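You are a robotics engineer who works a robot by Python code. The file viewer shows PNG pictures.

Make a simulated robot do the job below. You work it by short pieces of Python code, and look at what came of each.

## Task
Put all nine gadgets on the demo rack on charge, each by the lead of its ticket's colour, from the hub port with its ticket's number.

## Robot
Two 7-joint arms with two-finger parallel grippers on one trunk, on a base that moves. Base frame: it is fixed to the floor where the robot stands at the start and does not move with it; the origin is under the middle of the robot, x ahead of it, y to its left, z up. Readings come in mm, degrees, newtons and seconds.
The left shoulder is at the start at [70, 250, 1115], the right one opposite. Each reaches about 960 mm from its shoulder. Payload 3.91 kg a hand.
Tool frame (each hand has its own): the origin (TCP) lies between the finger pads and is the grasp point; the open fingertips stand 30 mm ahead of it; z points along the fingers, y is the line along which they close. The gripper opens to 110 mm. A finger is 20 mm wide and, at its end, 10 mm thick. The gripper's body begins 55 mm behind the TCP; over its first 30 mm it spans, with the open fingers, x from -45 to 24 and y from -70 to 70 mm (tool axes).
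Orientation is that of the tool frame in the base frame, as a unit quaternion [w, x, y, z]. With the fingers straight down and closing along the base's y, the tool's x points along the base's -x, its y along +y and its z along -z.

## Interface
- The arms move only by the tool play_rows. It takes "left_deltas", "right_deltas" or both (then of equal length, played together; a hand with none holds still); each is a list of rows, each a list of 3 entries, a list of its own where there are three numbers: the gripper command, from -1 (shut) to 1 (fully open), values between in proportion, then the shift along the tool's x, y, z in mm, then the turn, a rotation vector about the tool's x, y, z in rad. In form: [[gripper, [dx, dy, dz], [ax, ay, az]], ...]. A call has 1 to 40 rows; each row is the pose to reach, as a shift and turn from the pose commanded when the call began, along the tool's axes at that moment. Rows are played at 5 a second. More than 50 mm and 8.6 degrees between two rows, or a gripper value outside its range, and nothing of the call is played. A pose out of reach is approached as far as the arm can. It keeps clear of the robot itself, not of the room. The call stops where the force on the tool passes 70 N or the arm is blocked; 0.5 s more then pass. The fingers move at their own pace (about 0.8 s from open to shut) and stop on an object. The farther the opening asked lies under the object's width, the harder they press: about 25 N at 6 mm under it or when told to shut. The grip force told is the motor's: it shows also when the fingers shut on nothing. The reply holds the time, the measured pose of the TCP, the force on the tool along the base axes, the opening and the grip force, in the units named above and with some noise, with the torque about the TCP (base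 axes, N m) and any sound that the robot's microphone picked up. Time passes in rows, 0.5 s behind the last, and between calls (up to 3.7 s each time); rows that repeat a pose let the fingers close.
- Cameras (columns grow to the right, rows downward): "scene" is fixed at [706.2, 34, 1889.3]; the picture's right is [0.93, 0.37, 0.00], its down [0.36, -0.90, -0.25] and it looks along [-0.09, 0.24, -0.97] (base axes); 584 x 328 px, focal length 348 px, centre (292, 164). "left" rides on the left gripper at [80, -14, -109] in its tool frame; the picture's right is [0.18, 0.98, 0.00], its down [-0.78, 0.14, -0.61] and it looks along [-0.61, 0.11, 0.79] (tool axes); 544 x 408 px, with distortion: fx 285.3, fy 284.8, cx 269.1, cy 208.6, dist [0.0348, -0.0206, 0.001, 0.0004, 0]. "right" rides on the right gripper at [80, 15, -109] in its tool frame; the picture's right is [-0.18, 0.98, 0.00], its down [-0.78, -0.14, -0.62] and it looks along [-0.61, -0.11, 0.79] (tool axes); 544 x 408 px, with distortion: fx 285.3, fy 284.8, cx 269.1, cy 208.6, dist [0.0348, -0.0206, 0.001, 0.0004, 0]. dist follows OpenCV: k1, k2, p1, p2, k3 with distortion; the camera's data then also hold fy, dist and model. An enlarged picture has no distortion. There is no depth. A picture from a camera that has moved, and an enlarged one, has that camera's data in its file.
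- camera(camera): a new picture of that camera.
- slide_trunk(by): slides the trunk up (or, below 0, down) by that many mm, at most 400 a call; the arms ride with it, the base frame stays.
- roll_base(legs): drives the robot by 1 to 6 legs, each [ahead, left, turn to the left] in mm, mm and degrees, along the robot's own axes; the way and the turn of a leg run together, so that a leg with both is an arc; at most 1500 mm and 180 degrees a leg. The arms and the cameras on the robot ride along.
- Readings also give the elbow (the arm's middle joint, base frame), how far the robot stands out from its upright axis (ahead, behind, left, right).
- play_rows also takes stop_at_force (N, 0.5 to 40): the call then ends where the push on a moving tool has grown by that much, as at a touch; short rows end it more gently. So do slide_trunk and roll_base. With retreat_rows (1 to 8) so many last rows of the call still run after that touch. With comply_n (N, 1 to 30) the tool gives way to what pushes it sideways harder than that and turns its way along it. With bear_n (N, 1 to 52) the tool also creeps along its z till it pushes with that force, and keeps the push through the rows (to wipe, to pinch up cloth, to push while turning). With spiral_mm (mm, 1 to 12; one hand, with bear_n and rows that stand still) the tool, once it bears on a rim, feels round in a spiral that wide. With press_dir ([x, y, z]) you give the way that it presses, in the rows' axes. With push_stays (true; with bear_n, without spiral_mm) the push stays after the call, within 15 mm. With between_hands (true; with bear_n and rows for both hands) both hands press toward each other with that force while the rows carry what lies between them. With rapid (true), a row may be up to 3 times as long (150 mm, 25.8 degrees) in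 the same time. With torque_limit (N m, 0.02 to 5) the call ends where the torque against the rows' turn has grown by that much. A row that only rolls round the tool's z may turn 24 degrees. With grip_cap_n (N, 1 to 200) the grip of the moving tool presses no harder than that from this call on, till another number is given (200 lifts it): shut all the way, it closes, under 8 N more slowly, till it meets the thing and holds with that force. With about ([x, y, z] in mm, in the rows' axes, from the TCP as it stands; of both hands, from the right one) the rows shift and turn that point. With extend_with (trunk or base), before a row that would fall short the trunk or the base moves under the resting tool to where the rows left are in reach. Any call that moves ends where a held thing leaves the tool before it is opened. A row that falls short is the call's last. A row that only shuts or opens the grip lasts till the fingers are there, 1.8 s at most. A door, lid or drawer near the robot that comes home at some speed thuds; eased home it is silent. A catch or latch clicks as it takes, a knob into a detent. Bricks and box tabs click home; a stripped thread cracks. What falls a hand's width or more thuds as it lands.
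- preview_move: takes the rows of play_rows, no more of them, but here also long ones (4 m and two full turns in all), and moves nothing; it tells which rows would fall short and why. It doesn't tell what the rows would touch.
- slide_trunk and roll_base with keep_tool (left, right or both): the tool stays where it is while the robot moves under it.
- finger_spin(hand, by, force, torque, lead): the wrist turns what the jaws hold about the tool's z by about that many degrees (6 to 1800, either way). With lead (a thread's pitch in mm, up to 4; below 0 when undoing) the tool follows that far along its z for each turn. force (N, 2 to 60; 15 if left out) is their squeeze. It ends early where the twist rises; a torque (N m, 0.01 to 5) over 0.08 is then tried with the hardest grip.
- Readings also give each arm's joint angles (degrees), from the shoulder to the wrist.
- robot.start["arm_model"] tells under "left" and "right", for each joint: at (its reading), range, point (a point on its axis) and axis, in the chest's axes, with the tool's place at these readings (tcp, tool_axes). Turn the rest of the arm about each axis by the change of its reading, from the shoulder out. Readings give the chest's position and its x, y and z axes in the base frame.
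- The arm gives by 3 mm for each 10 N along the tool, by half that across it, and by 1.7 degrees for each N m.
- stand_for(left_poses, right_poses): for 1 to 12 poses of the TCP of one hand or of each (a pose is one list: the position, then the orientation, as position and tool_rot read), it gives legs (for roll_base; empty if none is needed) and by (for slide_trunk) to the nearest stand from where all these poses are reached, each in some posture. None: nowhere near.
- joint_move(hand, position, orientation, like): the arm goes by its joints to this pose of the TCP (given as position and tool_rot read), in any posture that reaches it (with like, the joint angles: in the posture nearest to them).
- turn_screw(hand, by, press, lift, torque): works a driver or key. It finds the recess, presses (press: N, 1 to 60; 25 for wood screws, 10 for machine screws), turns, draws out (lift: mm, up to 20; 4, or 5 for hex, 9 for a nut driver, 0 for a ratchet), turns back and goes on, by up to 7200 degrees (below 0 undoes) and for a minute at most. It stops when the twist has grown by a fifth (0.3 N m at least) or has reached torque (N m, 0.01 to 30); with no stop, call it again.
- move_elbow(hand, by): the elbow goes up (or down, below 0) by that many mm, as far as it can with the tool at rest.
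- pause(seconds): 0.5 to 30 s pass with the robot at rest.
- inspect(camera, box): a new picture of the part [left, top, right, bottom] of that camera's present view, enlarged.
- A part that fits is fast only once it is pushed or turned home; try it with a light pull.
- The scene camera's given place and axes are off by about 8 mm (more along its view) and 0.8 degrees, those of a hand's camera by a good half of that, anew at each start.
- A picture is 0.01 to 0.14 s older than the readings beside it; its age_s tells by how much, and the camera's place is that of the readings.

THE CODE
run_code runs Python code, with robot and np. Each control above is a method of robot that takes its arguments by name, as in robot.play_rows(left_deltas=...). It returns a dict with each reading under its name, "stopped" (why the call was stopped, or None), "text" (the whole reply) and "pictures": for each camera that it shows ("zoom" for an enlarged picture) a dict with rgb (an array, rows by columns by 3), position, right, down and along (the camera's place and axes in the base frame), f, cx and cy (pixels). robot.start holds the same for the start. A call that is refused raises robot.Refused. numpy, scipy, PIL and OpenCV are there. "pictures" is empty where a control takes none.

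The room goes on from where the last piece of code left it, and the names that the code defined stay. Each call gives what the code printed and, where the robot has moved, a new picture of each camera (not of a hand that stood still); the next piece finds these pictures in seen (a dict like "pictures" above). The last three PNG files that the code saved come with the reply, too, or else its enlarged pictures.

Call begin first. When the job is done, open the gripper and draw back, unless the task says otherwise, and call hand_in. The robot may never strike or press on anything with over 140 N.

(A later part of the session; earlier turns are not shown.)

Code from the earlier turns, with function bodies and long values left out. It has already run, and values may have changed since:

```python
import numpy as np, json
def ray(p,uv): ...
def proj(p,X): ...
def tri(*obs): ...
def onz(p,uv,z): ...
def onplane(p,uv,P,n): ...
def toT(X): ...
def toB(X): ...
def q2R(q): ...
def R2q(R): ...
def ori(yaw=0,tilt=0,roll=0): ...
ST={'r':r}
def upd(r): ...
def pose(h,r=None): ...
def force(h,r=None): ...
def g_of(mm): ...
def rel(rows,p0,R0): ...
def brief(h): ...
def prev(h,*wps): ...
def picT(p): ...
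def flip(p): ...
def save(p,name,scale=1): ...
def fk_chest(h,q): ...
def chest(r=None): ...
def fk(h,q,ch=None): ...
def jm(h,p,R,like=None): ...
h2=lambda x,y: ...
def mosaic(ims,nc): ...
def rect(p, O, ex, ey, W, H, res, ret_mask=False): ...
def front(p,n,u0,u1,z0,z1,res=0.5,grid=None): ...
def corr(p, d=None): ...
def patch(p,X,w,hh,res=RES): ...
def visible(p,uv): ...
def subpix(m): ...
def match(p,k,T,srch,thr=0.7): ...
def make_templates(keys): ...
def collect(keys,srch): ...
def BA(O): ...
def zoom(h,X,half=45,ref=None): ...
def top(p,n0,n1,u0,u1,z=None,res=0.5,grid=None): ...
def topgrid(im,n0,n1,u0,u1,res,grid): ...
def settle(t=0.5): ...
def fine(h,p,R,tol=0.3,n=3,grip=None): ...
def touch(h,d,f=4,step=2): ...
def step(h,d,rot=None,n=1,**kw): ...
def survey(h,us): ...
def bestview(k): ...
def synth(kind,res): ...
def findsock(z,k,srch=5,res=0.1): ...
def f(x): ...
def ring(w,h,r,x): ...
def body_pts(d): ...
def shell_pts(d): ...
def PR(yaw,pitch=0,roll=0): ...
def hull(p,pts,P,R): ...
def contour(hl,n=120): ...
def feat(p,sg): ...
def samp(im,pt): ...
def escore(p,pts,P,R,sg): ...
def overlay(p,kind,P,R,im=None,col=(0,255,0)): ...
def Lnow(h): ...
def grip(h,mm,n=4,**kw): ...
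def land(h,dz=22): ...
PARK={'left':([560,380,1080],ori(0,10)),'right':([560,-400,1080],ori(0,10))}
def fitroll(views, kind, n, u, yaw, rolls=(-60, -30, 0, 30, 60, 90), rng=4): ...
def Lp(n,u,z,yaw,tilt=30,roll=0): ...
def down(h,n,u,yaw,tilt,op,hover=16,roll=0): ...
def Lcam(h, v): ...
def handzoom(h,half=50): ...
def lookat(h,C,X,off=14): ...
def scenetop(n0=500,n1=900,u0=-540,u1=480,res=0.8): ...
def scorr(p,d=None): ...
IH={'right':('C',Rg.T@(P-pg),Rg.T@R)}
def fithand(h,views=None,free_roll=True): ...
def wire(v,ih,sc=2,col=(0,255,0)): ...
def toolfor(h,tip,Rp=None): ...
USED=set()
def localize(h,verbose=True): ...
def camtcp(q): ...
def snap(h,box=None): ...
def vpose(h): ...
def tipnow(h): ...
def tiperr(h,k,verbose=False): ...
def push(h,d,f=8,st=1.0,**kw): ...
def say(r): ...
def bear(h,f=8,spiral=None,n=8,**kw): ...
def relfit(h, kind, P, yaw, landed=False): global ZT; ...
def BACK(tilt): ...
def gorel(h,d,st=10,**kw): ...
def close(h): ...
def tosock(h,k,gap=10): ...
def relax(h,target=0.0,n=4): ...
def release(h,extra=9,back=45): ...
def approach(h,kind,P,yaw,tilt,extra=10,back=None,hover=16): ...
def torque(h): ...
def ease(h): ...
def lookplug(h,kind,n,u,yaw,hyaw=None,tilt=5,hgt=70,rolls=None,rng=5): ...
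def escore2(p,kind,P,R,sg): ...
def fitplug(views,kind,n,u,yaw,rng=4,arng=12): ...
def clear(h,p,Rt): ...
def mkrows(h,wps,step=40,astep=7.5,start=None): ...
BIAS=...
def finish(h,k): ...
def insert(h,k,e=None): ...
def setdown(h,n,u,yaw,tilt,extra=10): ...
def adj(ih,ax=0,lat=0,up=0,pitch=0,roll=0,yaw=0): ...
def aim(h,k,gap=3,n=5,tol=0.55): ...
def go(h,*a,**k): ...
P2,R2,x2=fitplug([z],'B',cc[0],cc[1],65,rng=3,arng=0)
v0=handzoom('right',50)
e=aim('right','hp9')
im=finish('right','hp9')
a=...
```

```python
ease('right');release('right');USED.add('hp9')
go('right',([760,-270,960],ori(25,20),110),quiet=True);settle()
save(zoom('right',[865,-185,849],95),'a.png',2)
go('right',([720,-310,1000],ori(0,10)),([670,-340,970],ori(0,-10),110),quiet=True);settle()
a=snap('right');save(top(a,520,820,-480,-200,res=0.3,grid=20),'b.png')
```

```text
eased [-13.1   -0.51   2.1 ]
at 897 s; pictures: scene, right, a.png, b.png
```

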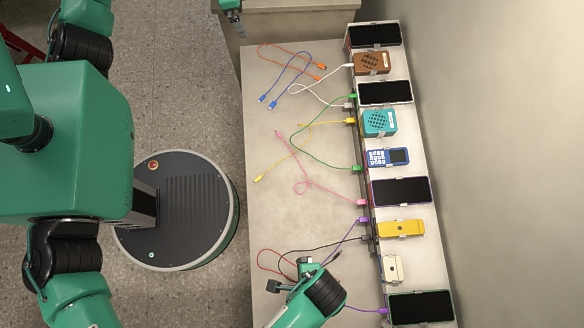

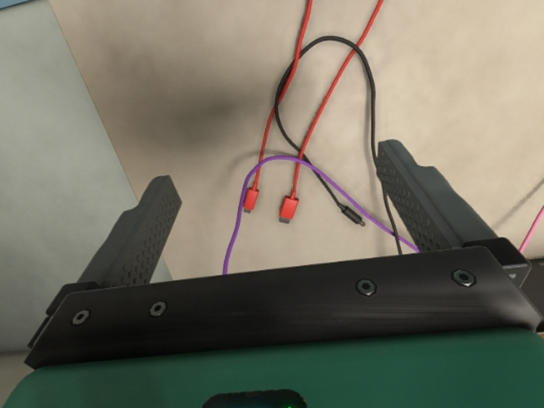

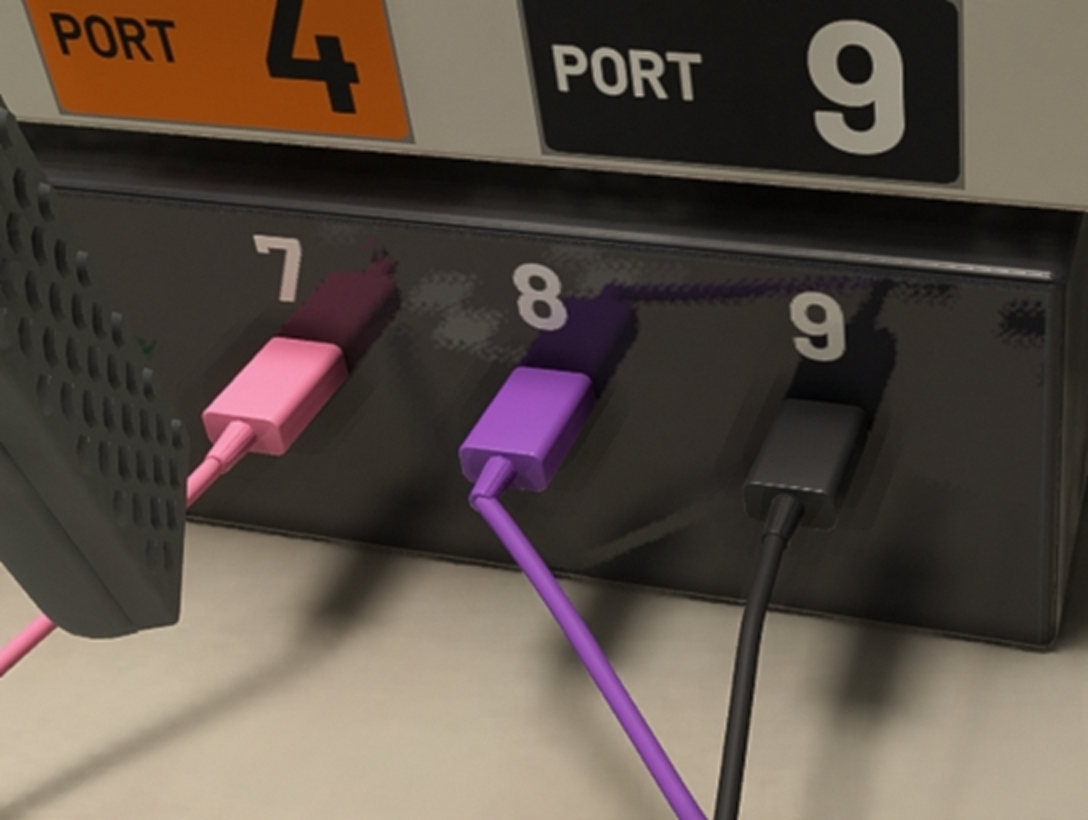

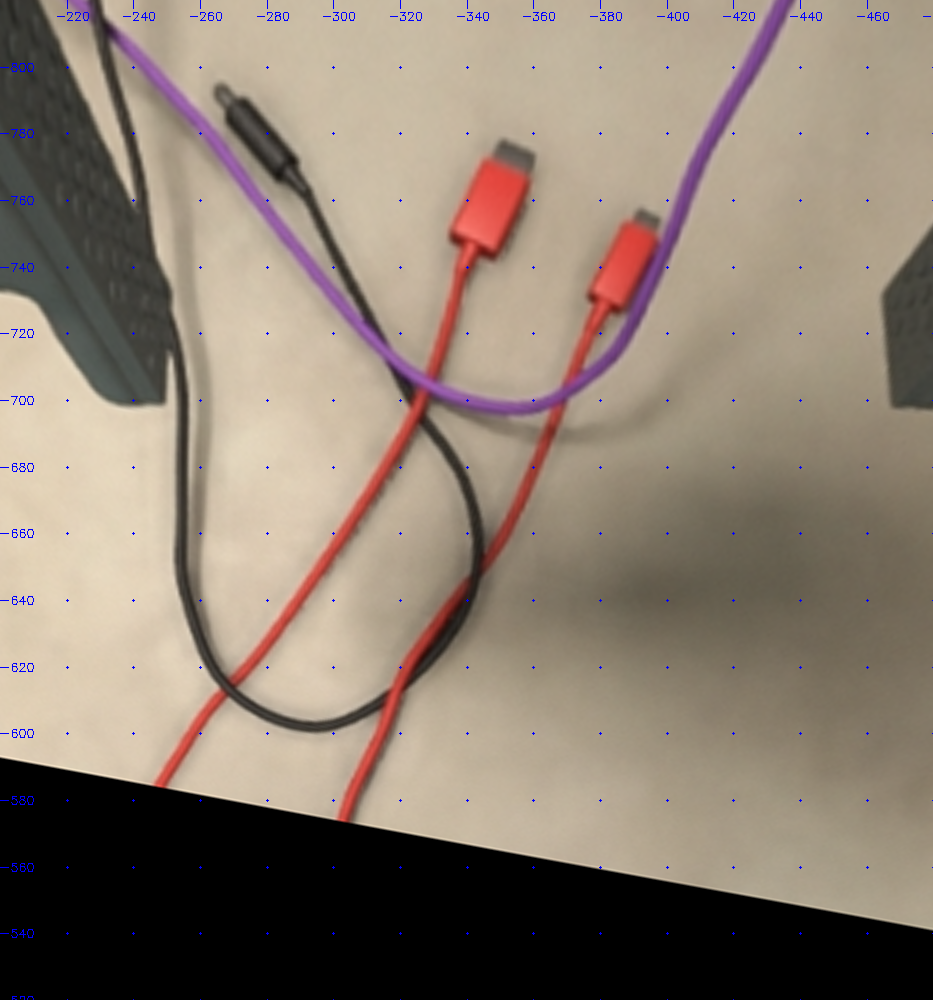

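```python
go('right',([740,-310,980],ori(25,10),40),quiet=True)
p,Rt=Lp(765,-292,880,36,12);go('right',(p,Rt,40),(p,Rt),quiet=True)
z=zoom('right',[778,-278,805]);P,R,x=fitplug([z],'B',778,-278,40,rng=4);print(x)
save(overlay(z,'B',P,R),'a.png');save(snap('right'),'b.png',2)
```

```text
[ 778.8  -278.88   40.33]
at 902 s; pictures: scene, right, a.png, b.png
```

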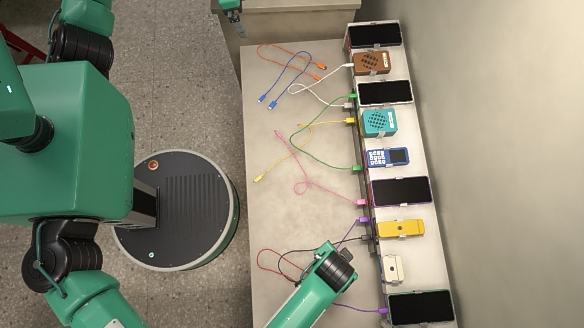

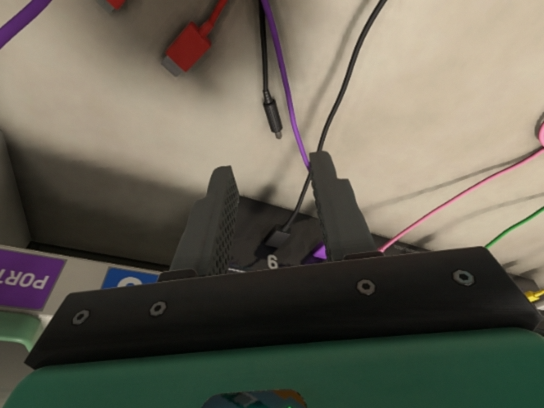

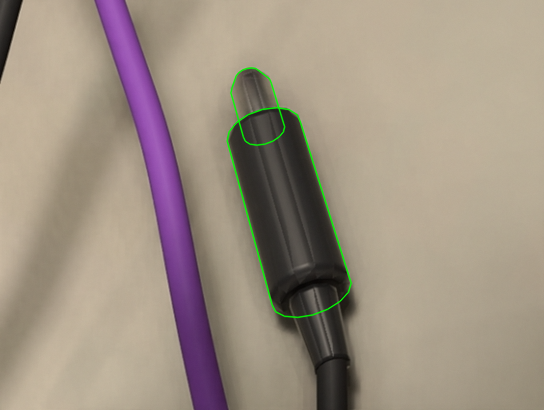

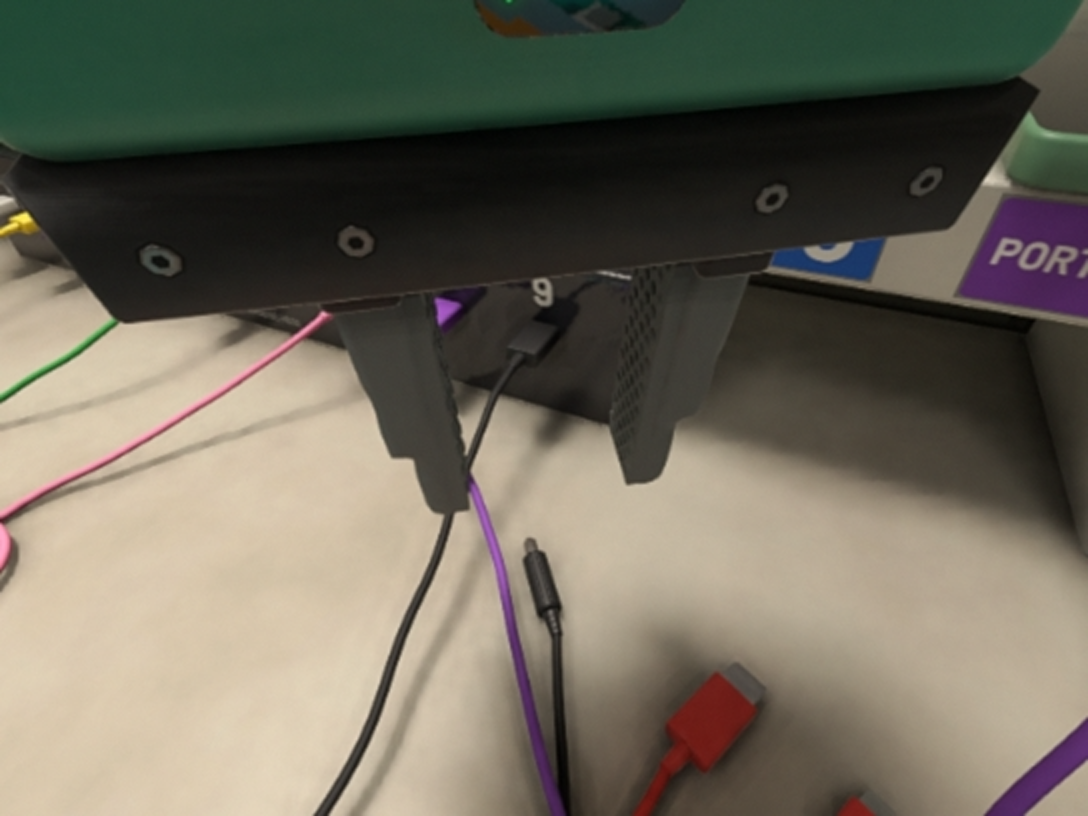

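```python
yaw=x[2];f=PR(yaw)[:,0];l=PR(yaw)[:,1];c=P-f*21.6
go('right',Lp(*(c-l*11)[:2],850,yaw,15)+(18,),Lp(*(c-l*11)[:2],813.5,yaw,15),Lp(*(c-l*11)[:2],813.5,yaw,15),step=10,quiet=True)
v0=handzoom('right',70)
go('right',Lp(*c[:2],813.5,yaw,15),Lp(*c[:2],813.5,yaw,15),step=4,quiet=True)
P2,R2,x2,e,z,f,l=relfit('right','B',P,yaw);print(e,Lnow('right'))
save(np.hstack([v0['rgb'],handzoom('right',70)['rgb'],overlay(z,'B',P2,R2)]),'a.png')
```

```text
['right hand out of reach, approached as far as the arm can: row 1 (row 1: joint 7 at its end (1 is at the shoulder); short by 10.0 mm and 2.0 degrees)']
right t 903.0 p [ 764.13 -289.69  910.6 ] z [ 0.17  0.11 -0.98] y [-0.58  0.82 -0.  ] F [ 0.36 -0.63  0.2 ] open 18.3 gf 0.1 elb [ 445. -543. 1160.] stop None
Traceback (most recent call last):
  File "code109", line 3, in <module>
    go('right',Lp(*(c-l*11)[:2],850,yaw,15)+(18,),Lp(*(c-l*11)[:2],813.5,yaw,15),Lp(*(c-l*11)[:2],813.5,yaw,15),step=10,quiet=True)
    ~~^^^^^^^^^^^^^^^^^^^^^^^^^^^^^^^^^^^^^^^^^^^^^^^^^^^^^^^^^^^^^^^^^^^^^^^^^^^^^^^^^^^^^^^^^^^^^^^^^^^^^^^^^^^^^^^^^^^^^^^^^^^^^
  File "code96", line 6, in go
    say(r);brief(h);raise RuntimeError('move fell short')
                    ^^^^^^^^^^^^^^^^^^^^^^^^^^^^^^^^^^^^^
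RuntimeError: move fell short
at 903 s; pictures: scene, right
```

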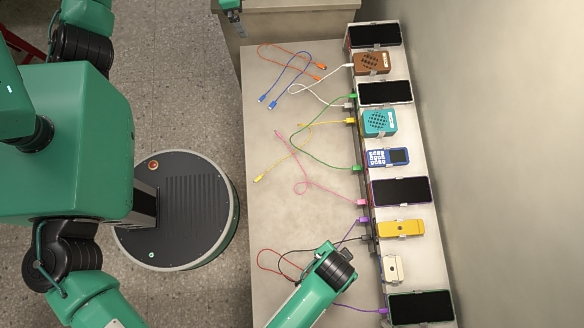

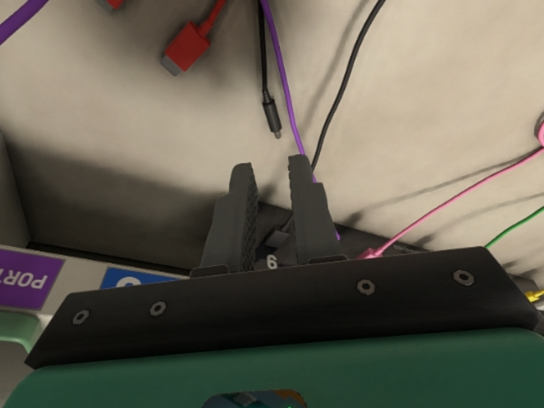

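```python
r=upd(robot.move_elbow(hand='right',by=-70));say(r);brief('right');print(r['right_joint angles'])
prev('right',Lp(*(c-l*11)[:2],850,yaw,18),Lp(*c[:2],800,yaw,18))
```

```text
['right hand out of reach, approached as far as the arm can: row 1']
right t 904.0 p [ 763.99 -289.73  910.7 ] z [ 0.17  0.11 -0.98] y [-0.58  0.82 -0.  ] F [ 0.36  0.49 -0.2 ] open 18.3 gf 0.0 elb [ 443. -547. 1131.] stop None
[91.1, 50.7, -95.5, 93.2, -91.5, 73.5, -172.3]
right hand would fall short: row 1, 2 (row 1: joint 7 at its end (1 is at the shoulder); short by 31.0 mm and 8.0 degrees; another posture of the arm reaches the last pose; with extend_with the robot looks for a place from which the rows are in reach)
at 904 s; pictures: scene
```

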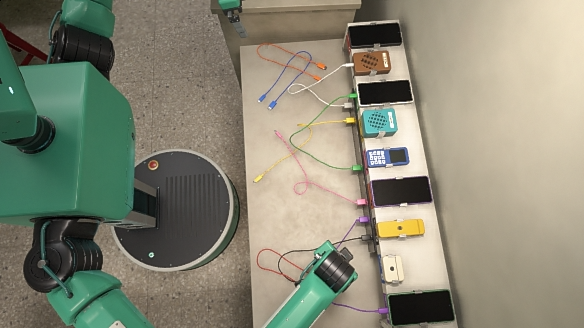

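```python
hy=32;tl=18;f=PR(hy)[:,0];l=PR(hy)[:,1];c=P-R[:,0]*12-f*9.5
prev('right',Lp(*(c-l*11)[:2],850,hy,tl),Lp(*c[:2],800,hy,tl))
go('right',Lp(*(c-l*11)[:2],860,hy,tl)+(20,),Lp(*(c-l*11)[:2],814,hy,tl),Lp(*(c-l*11)[:2],814,hy,tl),step=10,quiet=True)
v0=handzoom('right',70)
go('right',Lp(*c[:2],814,hy,tl),Lp(*c[:2],814,hy,tl),step=4,quiet=True)
P2,R2,x2,e,z,f,l=relfit('right','B',P,yaw);print(e,Lnow('right'))
save(np.hstack([v0['rgb'],handzoom('right',70)['rgb'],overlay(z,'B',P2,R2)]),'a.png')
```

```text
every row is in reach
[23.13  0.14  7.89] [ 769.8  -285.35  815.08]
at 908 s; pictures: scene, right, a.png
```

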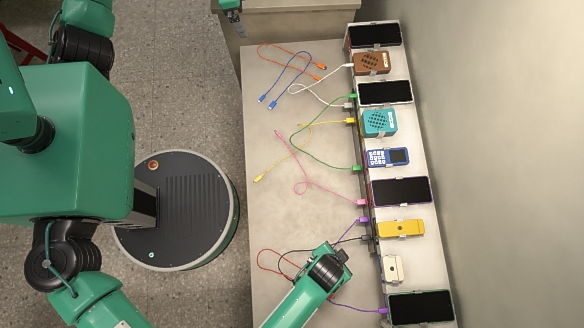

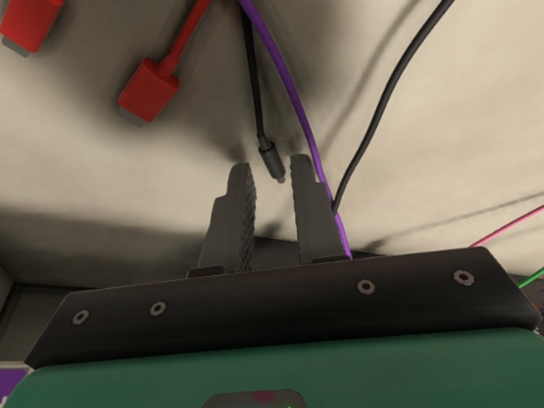

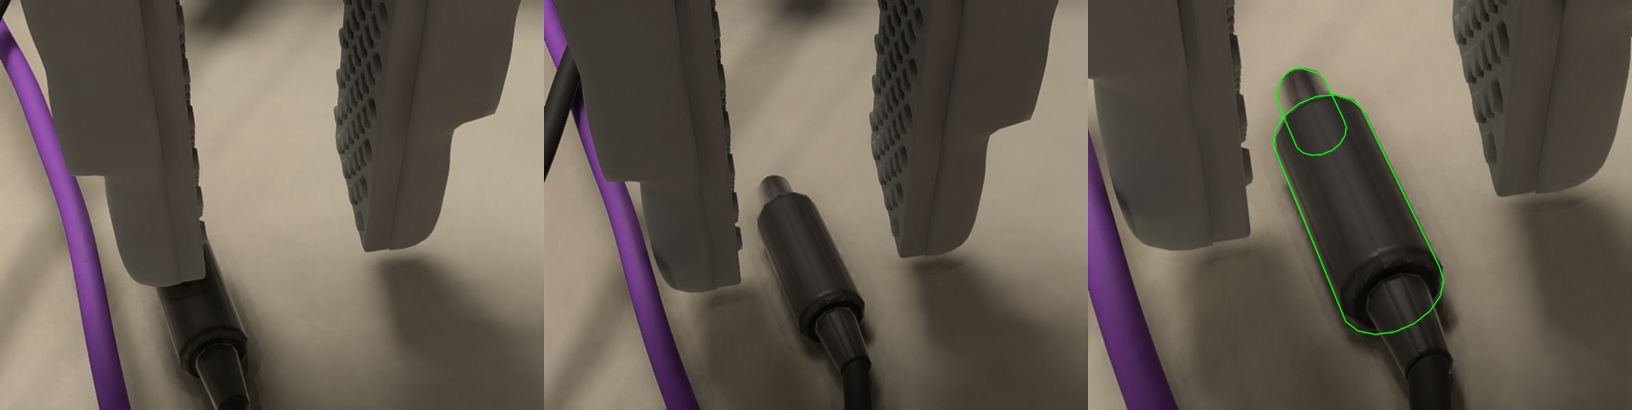

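```python
step('right',f*1.0+[0,0,-8],n=2)
r=gorel('right',[0,0,-11],st=1.2,stop_at_force=3.5)
P2,R2,x2,e,z,f,l=relfit('right','B',P,yaw,True);print(bool(r['stopped']),e,Lnow('right'))
p,Rt=z['tcp'];t=Rt.T@(P2-p);t[1]=0;IH['right']=('B',t,ori(0,tl).T)
close('right');gorel('right',[0,0,20],st=8)
save(wire(handzoom('right',50),IH['right'],2),'a.png')
```

```text
True [22.04 -1.97  8.32] [ 769.84 -285.49  800.28]
closed 9.4 8.7 25.2 [-0.36  0.18 -0.8 ]
at 915 s; pictures: scene, right, a.png
```

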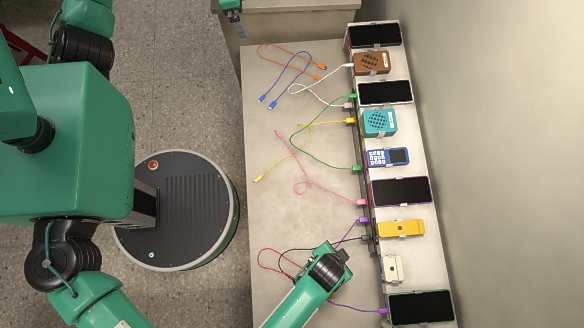

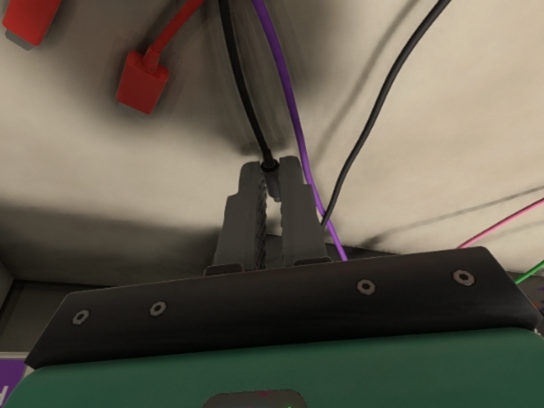

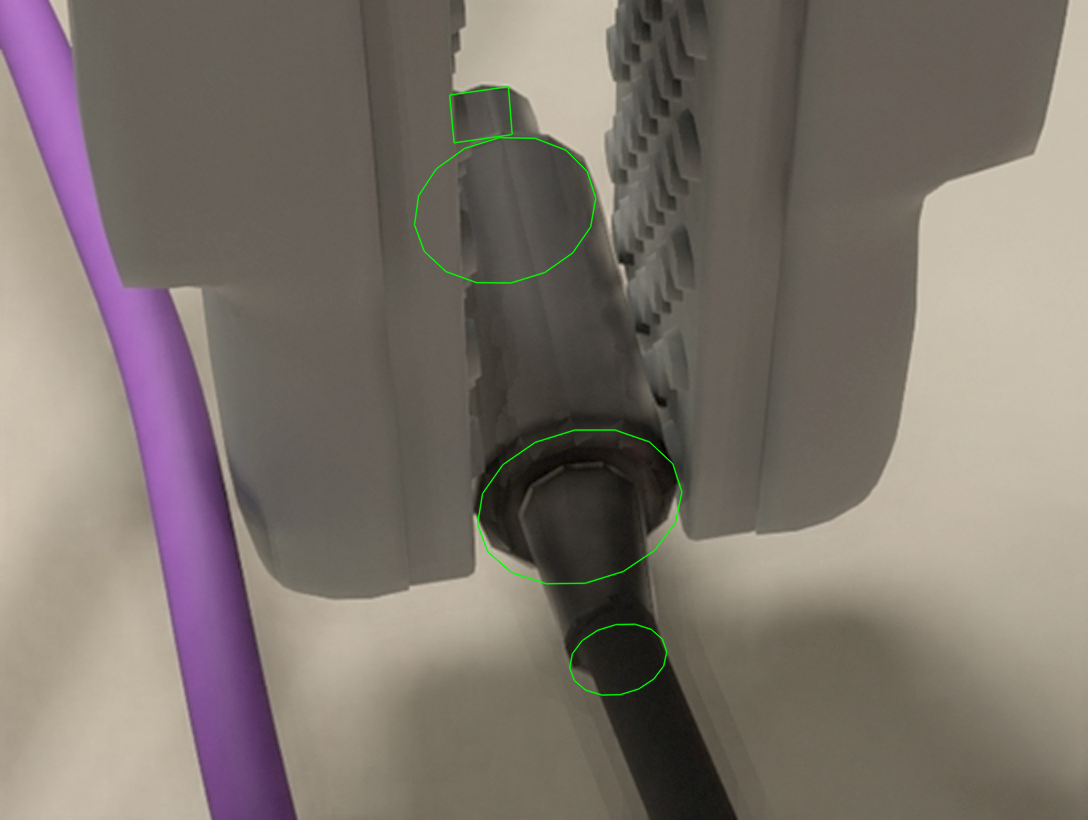

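```python
IH['right']=adj(IH['right'],up=0.3,pitch=-1)
go('left',([560,100,1050],ori(-20,15)),([560,-20,1020],ori(-55,22),110),quiet=True)
ims=[]
for w in (Lp(770,-290,880,20,18),Lp(775,-280,945,10,18),Lp(800,-235,945,0,18)):
    r=go('right',w,step=8,quiet=True,stop_at_force=5);print(r['stopped'],force('right'));ims.append(snap('left',[170,140,430,335])['rgb'])
    if r['stopped']: break
save(mosaic(ims,3),'a.png')
```

```text
None [-0.22  0.22 -0.5 ]
None [-0.49 -0.09 -0.3 ]
None [-0.31 -0.85 -0.3 ]
at 928 s; pictures: scene, right, left, a.png
```

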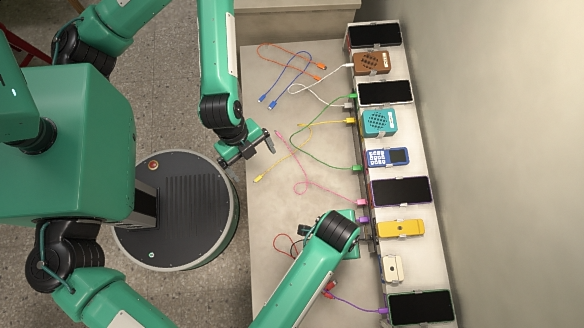

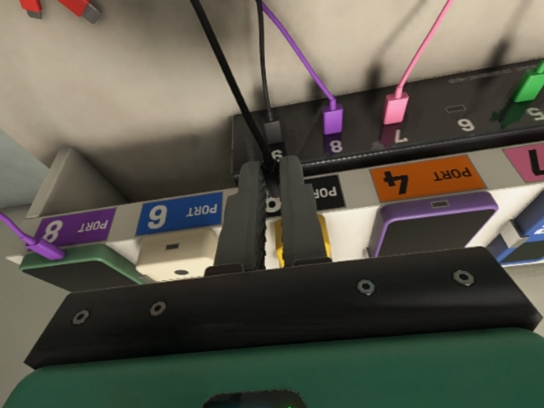

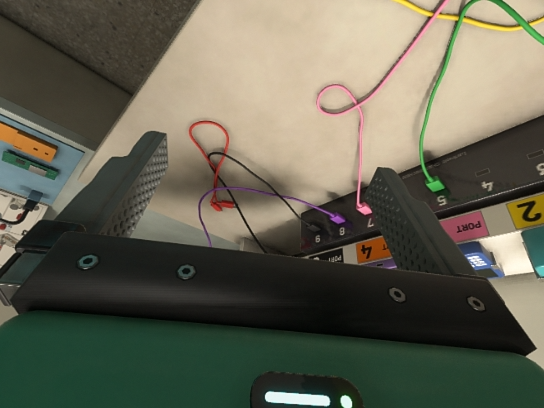

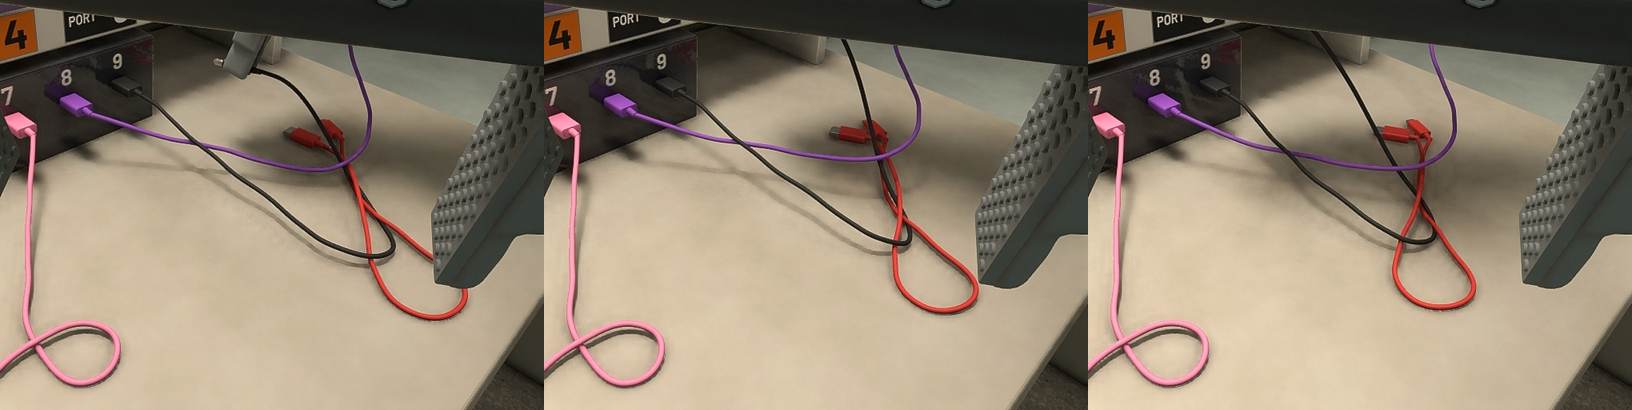

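```python
tosock('right','sblack');e=aim('right','sblack')
im=finish('right','sblack');save(im,'a.png')
```

```text
aim err [-9.1   0.6  -1.16]
 aim err [-2.89  0.47  1.58]
 aim err [-2.58  1.3   1.1 ]
 aim err [-2.66  1.26  1.16]
 aim err [-2.5   0.7   0.88]
   ["stopped in row 10 (right hand): the force on the tool changed by as much as was asked; the commanded pose now lies on the row's line, as far along as the tool got"]
  F [-0.94  1.03 -2.3 ] open 8.7
 after feed [2.21 0.27 0.14] [-1.08  1.65 -4.  ]
   ['heard: snap']
  F [-9.97  1.06 -1.7 ] open 8.7
 after press [8.35 0.28 0.15] snap True
  F [-16.77  -0.24  -0.5 ] open 8.7
 after press [8.44 0.29 0.15] snap True
  eased [-7.69  1.6  -1.2 ]
DONE sblack
at 946 s; pictures: scene, right, a.png
```

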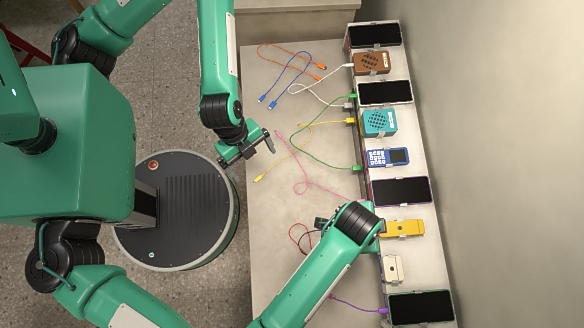

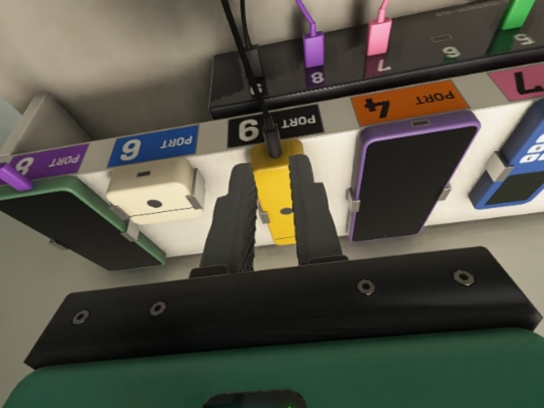

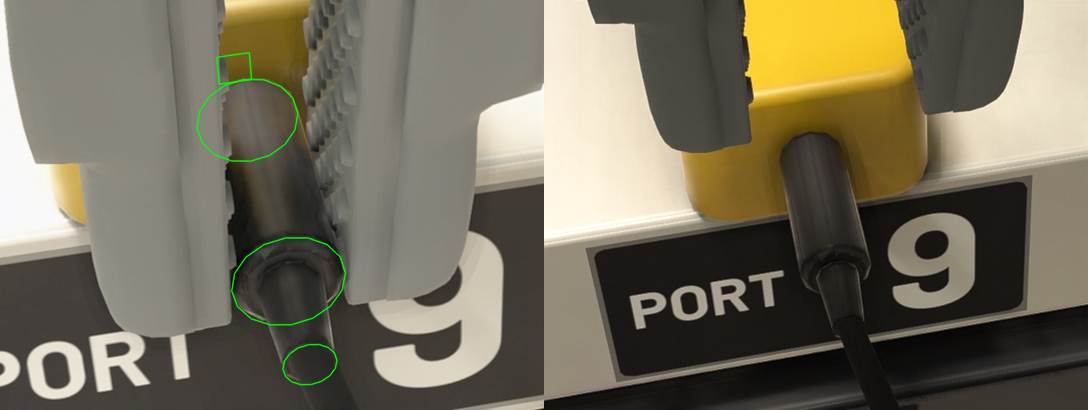

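```python
BIAS[('right','B')]=(0.25,0.2);BIAS[('right','C')]=(0.2,0.45)
go('left',([560,100,1060],ori(-20,10)),PARK['left'],quiet=True)
go('right',([790,-260,1060],ori(0,10)),([700,-330,1000],ori(0,-10),110),([690,-330,970],ori(0,-12),110),quiet=True);settle()
a=snap('right');save(top(a,540,820,-460,-200,res=0.28,grid=20),'a.png')
zs=[zoom('right',X,55,a)['rgb'] for X in([745,-360,805],[680,-320,810],[625,-285,805])];save(np.hstack(zs),'b.png')
```

```text
at 952 s; pictures: scene, right, left, a.png, b.png
```

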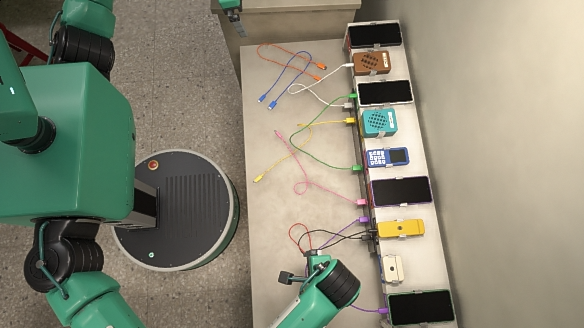

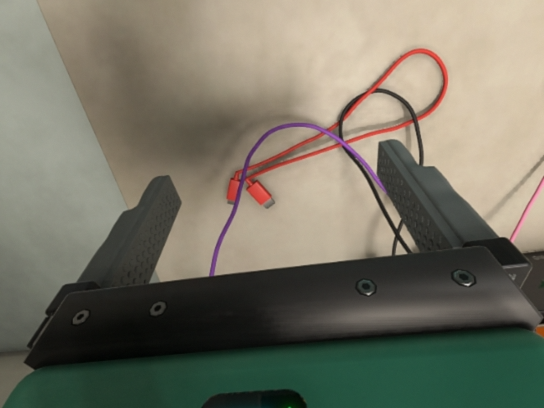

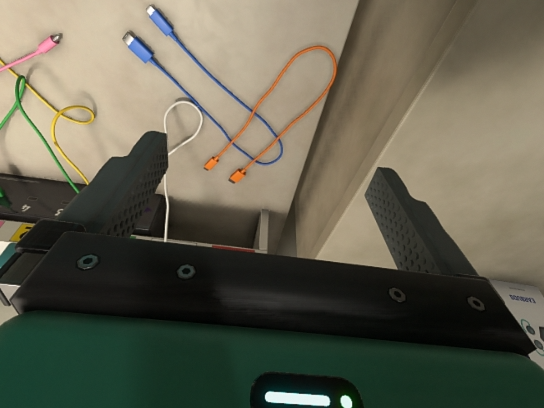

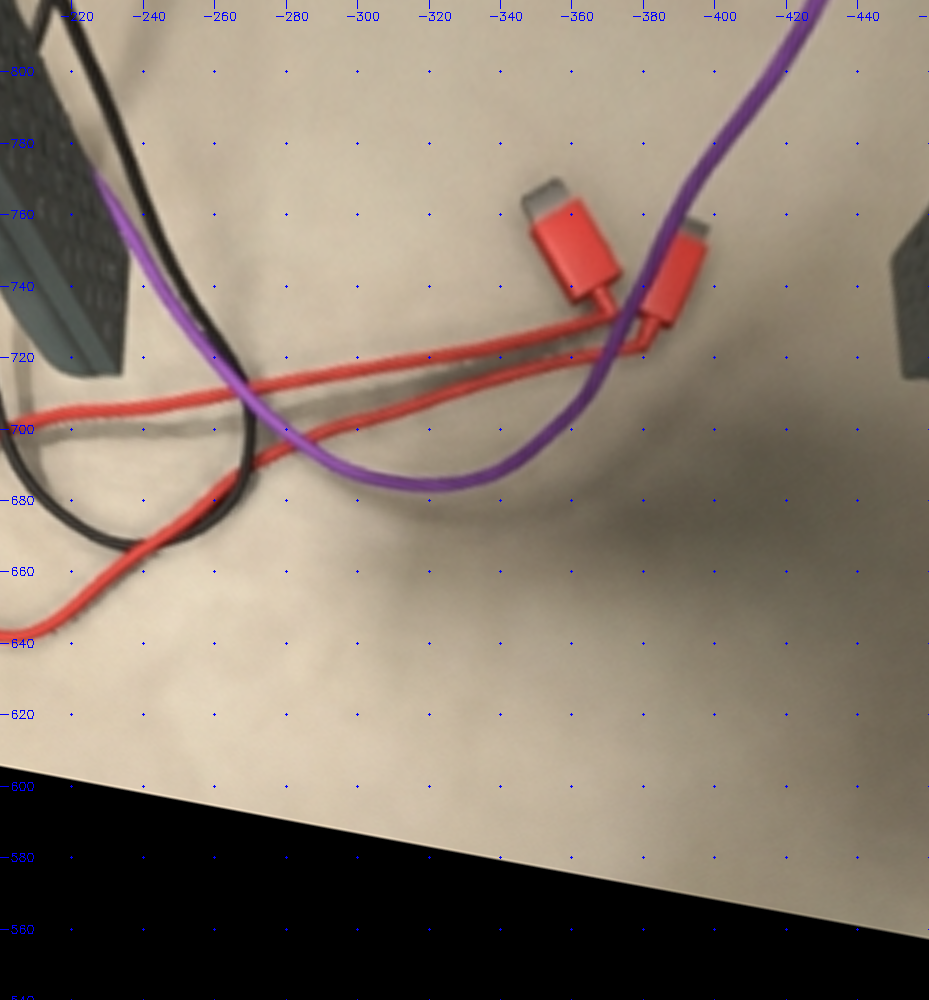

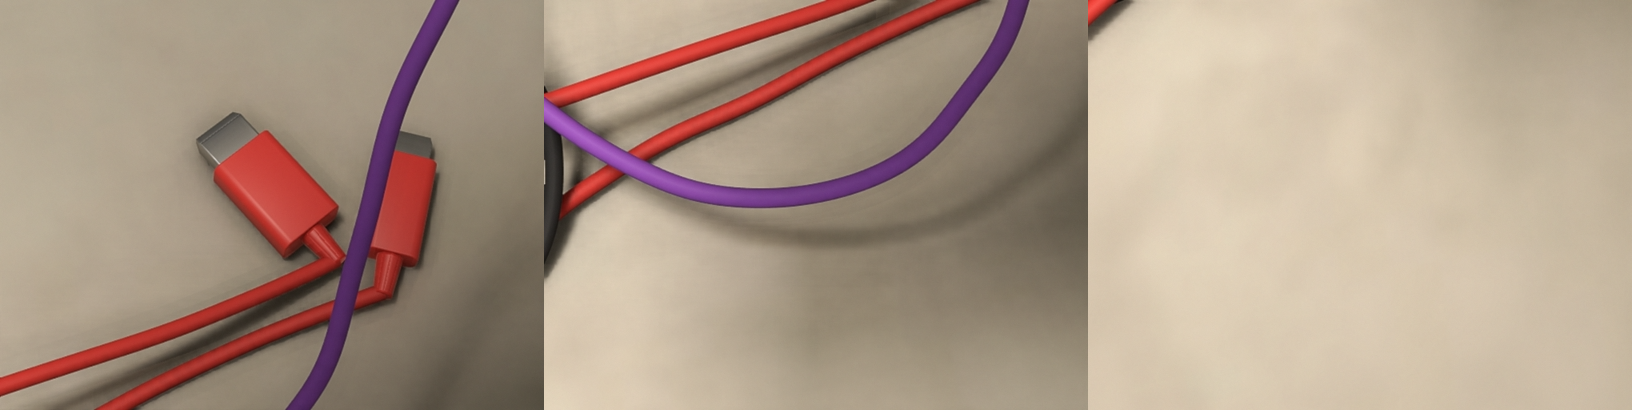

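```python
go('right',([660,-170,930],ori(0,-8),110),quiet=True);settle()
a=snap('right');save(top(a,600,760,-280,-60,z=802,res=0.22,grid=10),'a.png')
```

```text
at 954 s; pictures: scene, right, a.png
```

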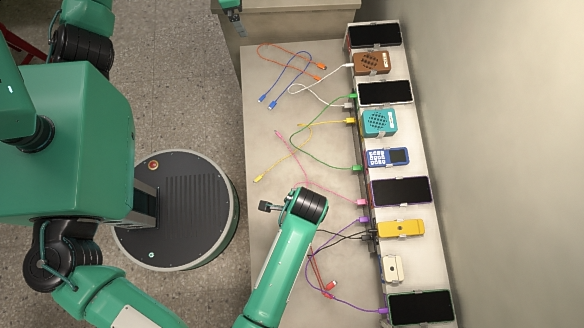

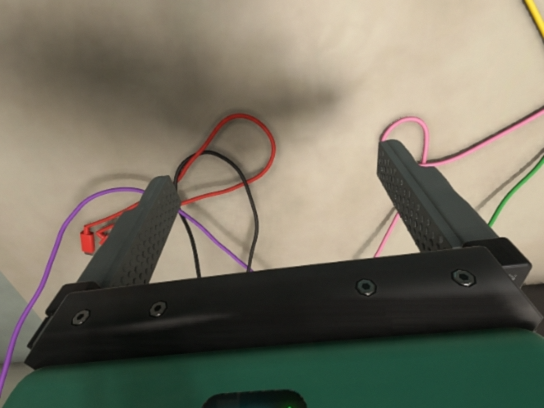

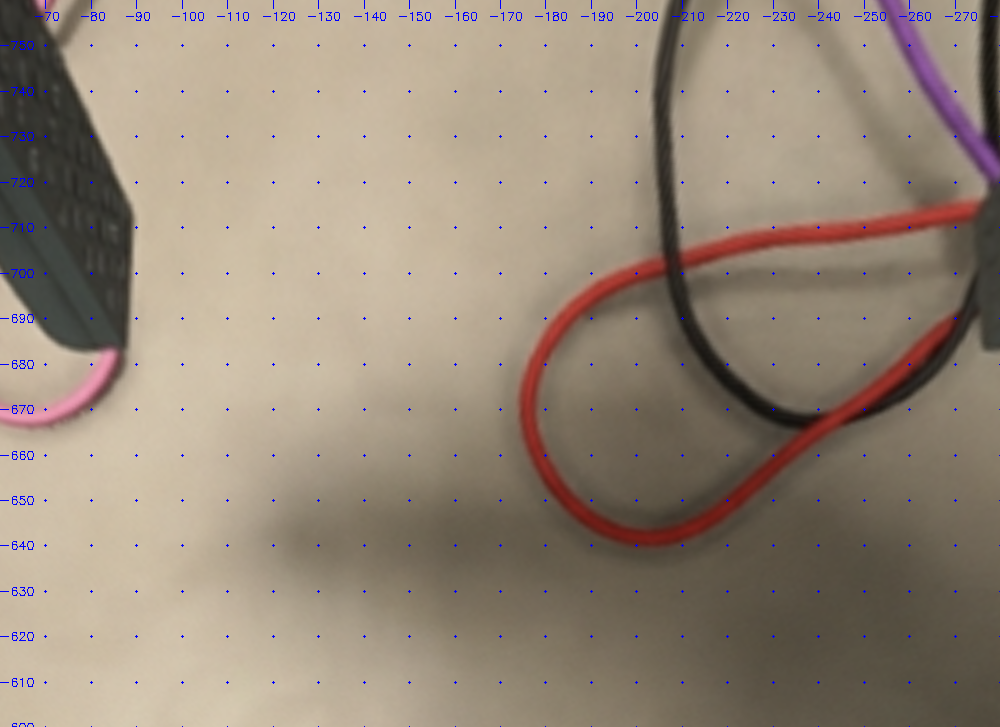

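```python
Rt=ori(10,0);go('right',([665,-177.5,860],Rt,18),([665,-177.5,838],Rt),([665,-177.5,838],Rt),step=20,quiet=True)
r=gorel('right',[0,0,-12],st=1.2,stop_at_force=3.5);print(Lnow('right'))
v0=handzoom('right',60)
grip('right',0,n=6,grip_cap_n=12);brief('right')
gorel('right',[0,0,15],st=8)
v1=handzoom('right',60)
save(np.hstack([v0['rgb'],v1['rgb']]),'a.png')
if ST['r']['right_opening']>1.2:
    r=go('right',([635,-110,870],ori(15,0)),([610,-60,890],ori(20,0)),step=6,quiet=True,stop_at_force=4);print(r['stopped'],force('right'))
    z=scorr(snap('scene',[240,190,390,320]));save(top(z,540,860,-440,-80,res=0.4,grid=20),'b.png')
```

```text
[ 656.28 -175.92  800.47]
right t 961.0 p [ 665.61 -174.42  829.4 ] z [ 0. -0. -1.] y [-0.18  0.98 -0.  ] F [ 0.72 -1.25  1.2 ] open 2.8 gf 12.4 elb [ 486. -497. 1090.] stop None
None [ 0.22 -0.22 -0.5 ]
at 968 s; pictures: scene, right, a.png, b.png
```

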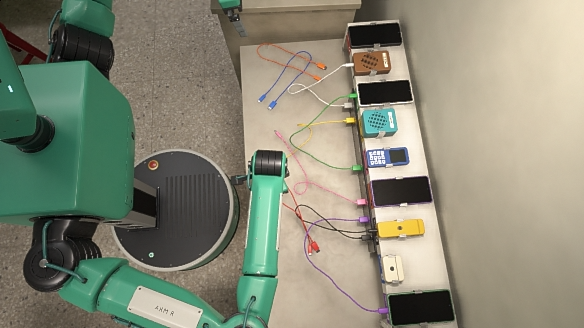

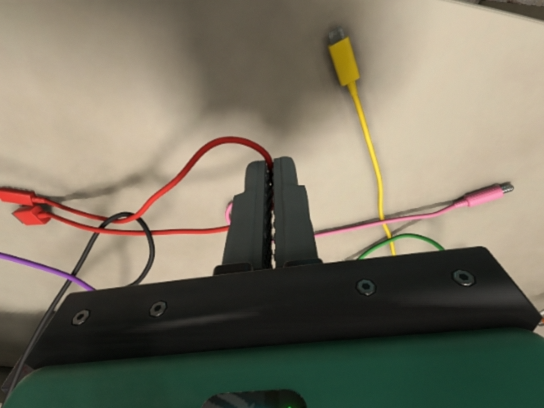

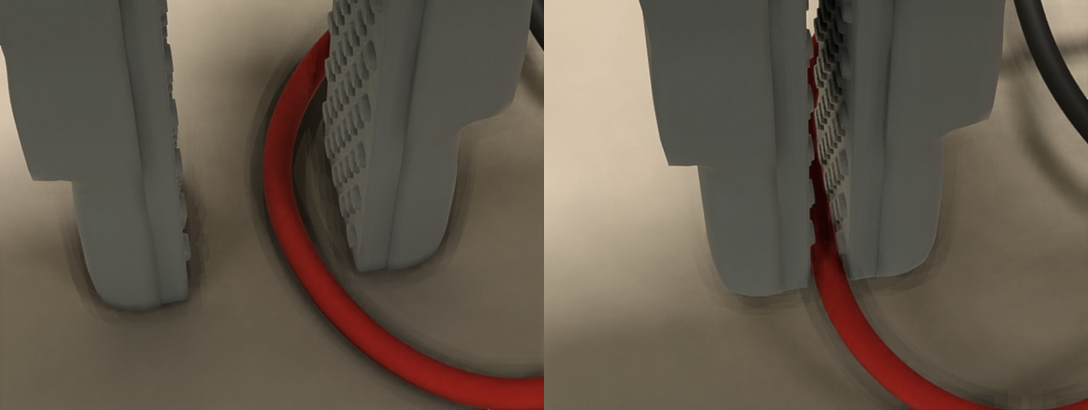

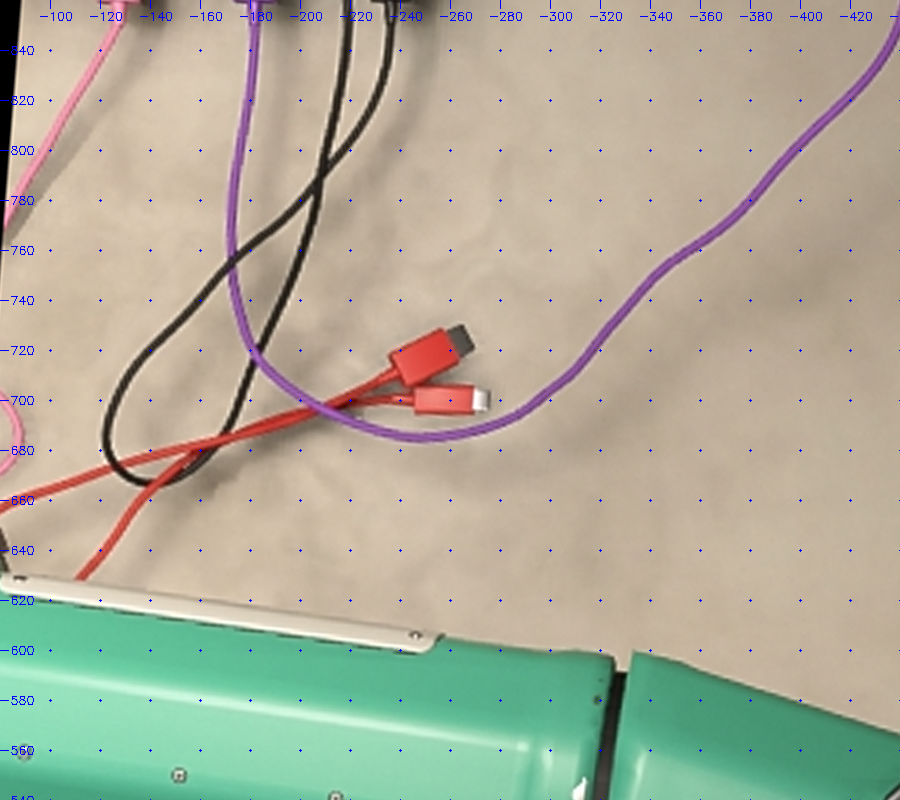

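```python
ims=[]
for p in ([560,-20,900],[520,10,900],[480,30,900]):
    r=go('right',(p,ori(-5,0)),step=5,quiet=True,stop_at_force=4);print(r['stopped'],force('right'));ims.append(snap('right')['rgb'][100:])
    if r['stopped']: break
save(np.hstack(ims),'a.png')
z=scorr(snap('scene',[240,150,390,280]));save(top(z,520,860,-320,40,res=0.4,grid=20),'b.png')
```

```text
None [-0.54  0.04 -0.3 ]
None [ 0.45 -0.67 -0.8 ]
stopped in row 9 (right hand): the force on the tool changed by as much as was asked; the commanded pose now lies on the row's line, as far along as the tool got [ 1.97 -0.76 -0.4 ]
at 976 s; pictures: scene, right, a.png, b.png
```

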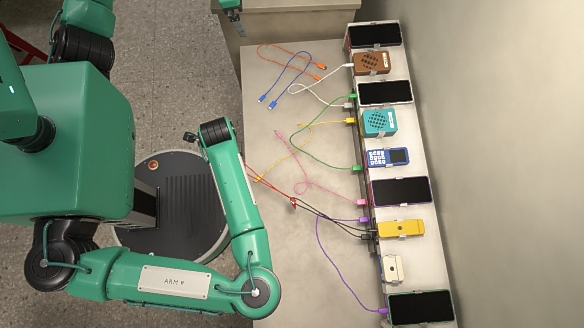

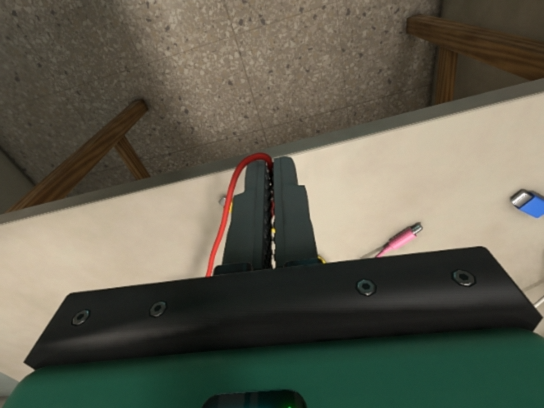

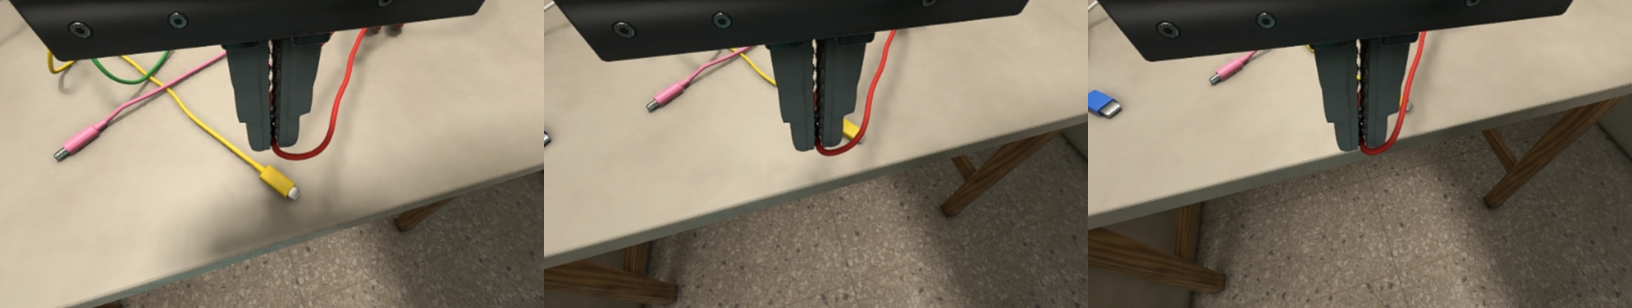

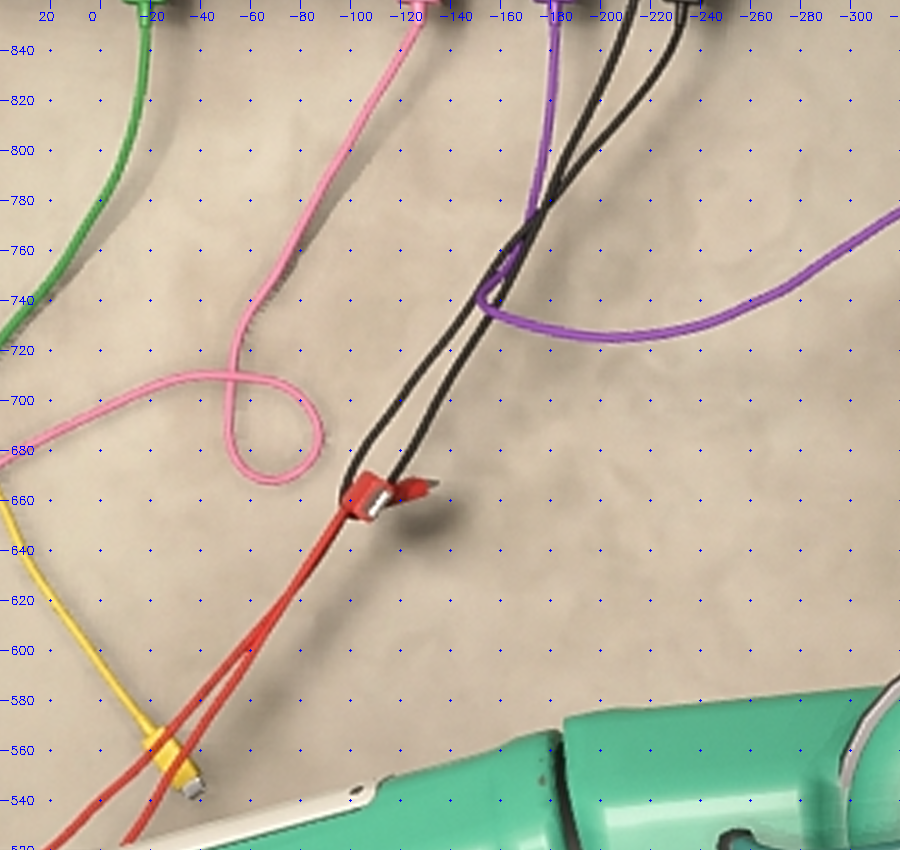

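```python
p,Rt=pose('right');print(p)
go('right',(p+[30,-25,-15],Rt),step=6,quiet=True)
p,Rt=pose('right')
go('right',([560,-60,870],ori(0,0)),step=6,quiet=True)
z=scorr(snap('scene',[270,170,350,240]));save(z,'a.png',2)
```

```text
[490.34  23.81 899.4 ]
at 981 s; pictures: scene, right, a.png
```

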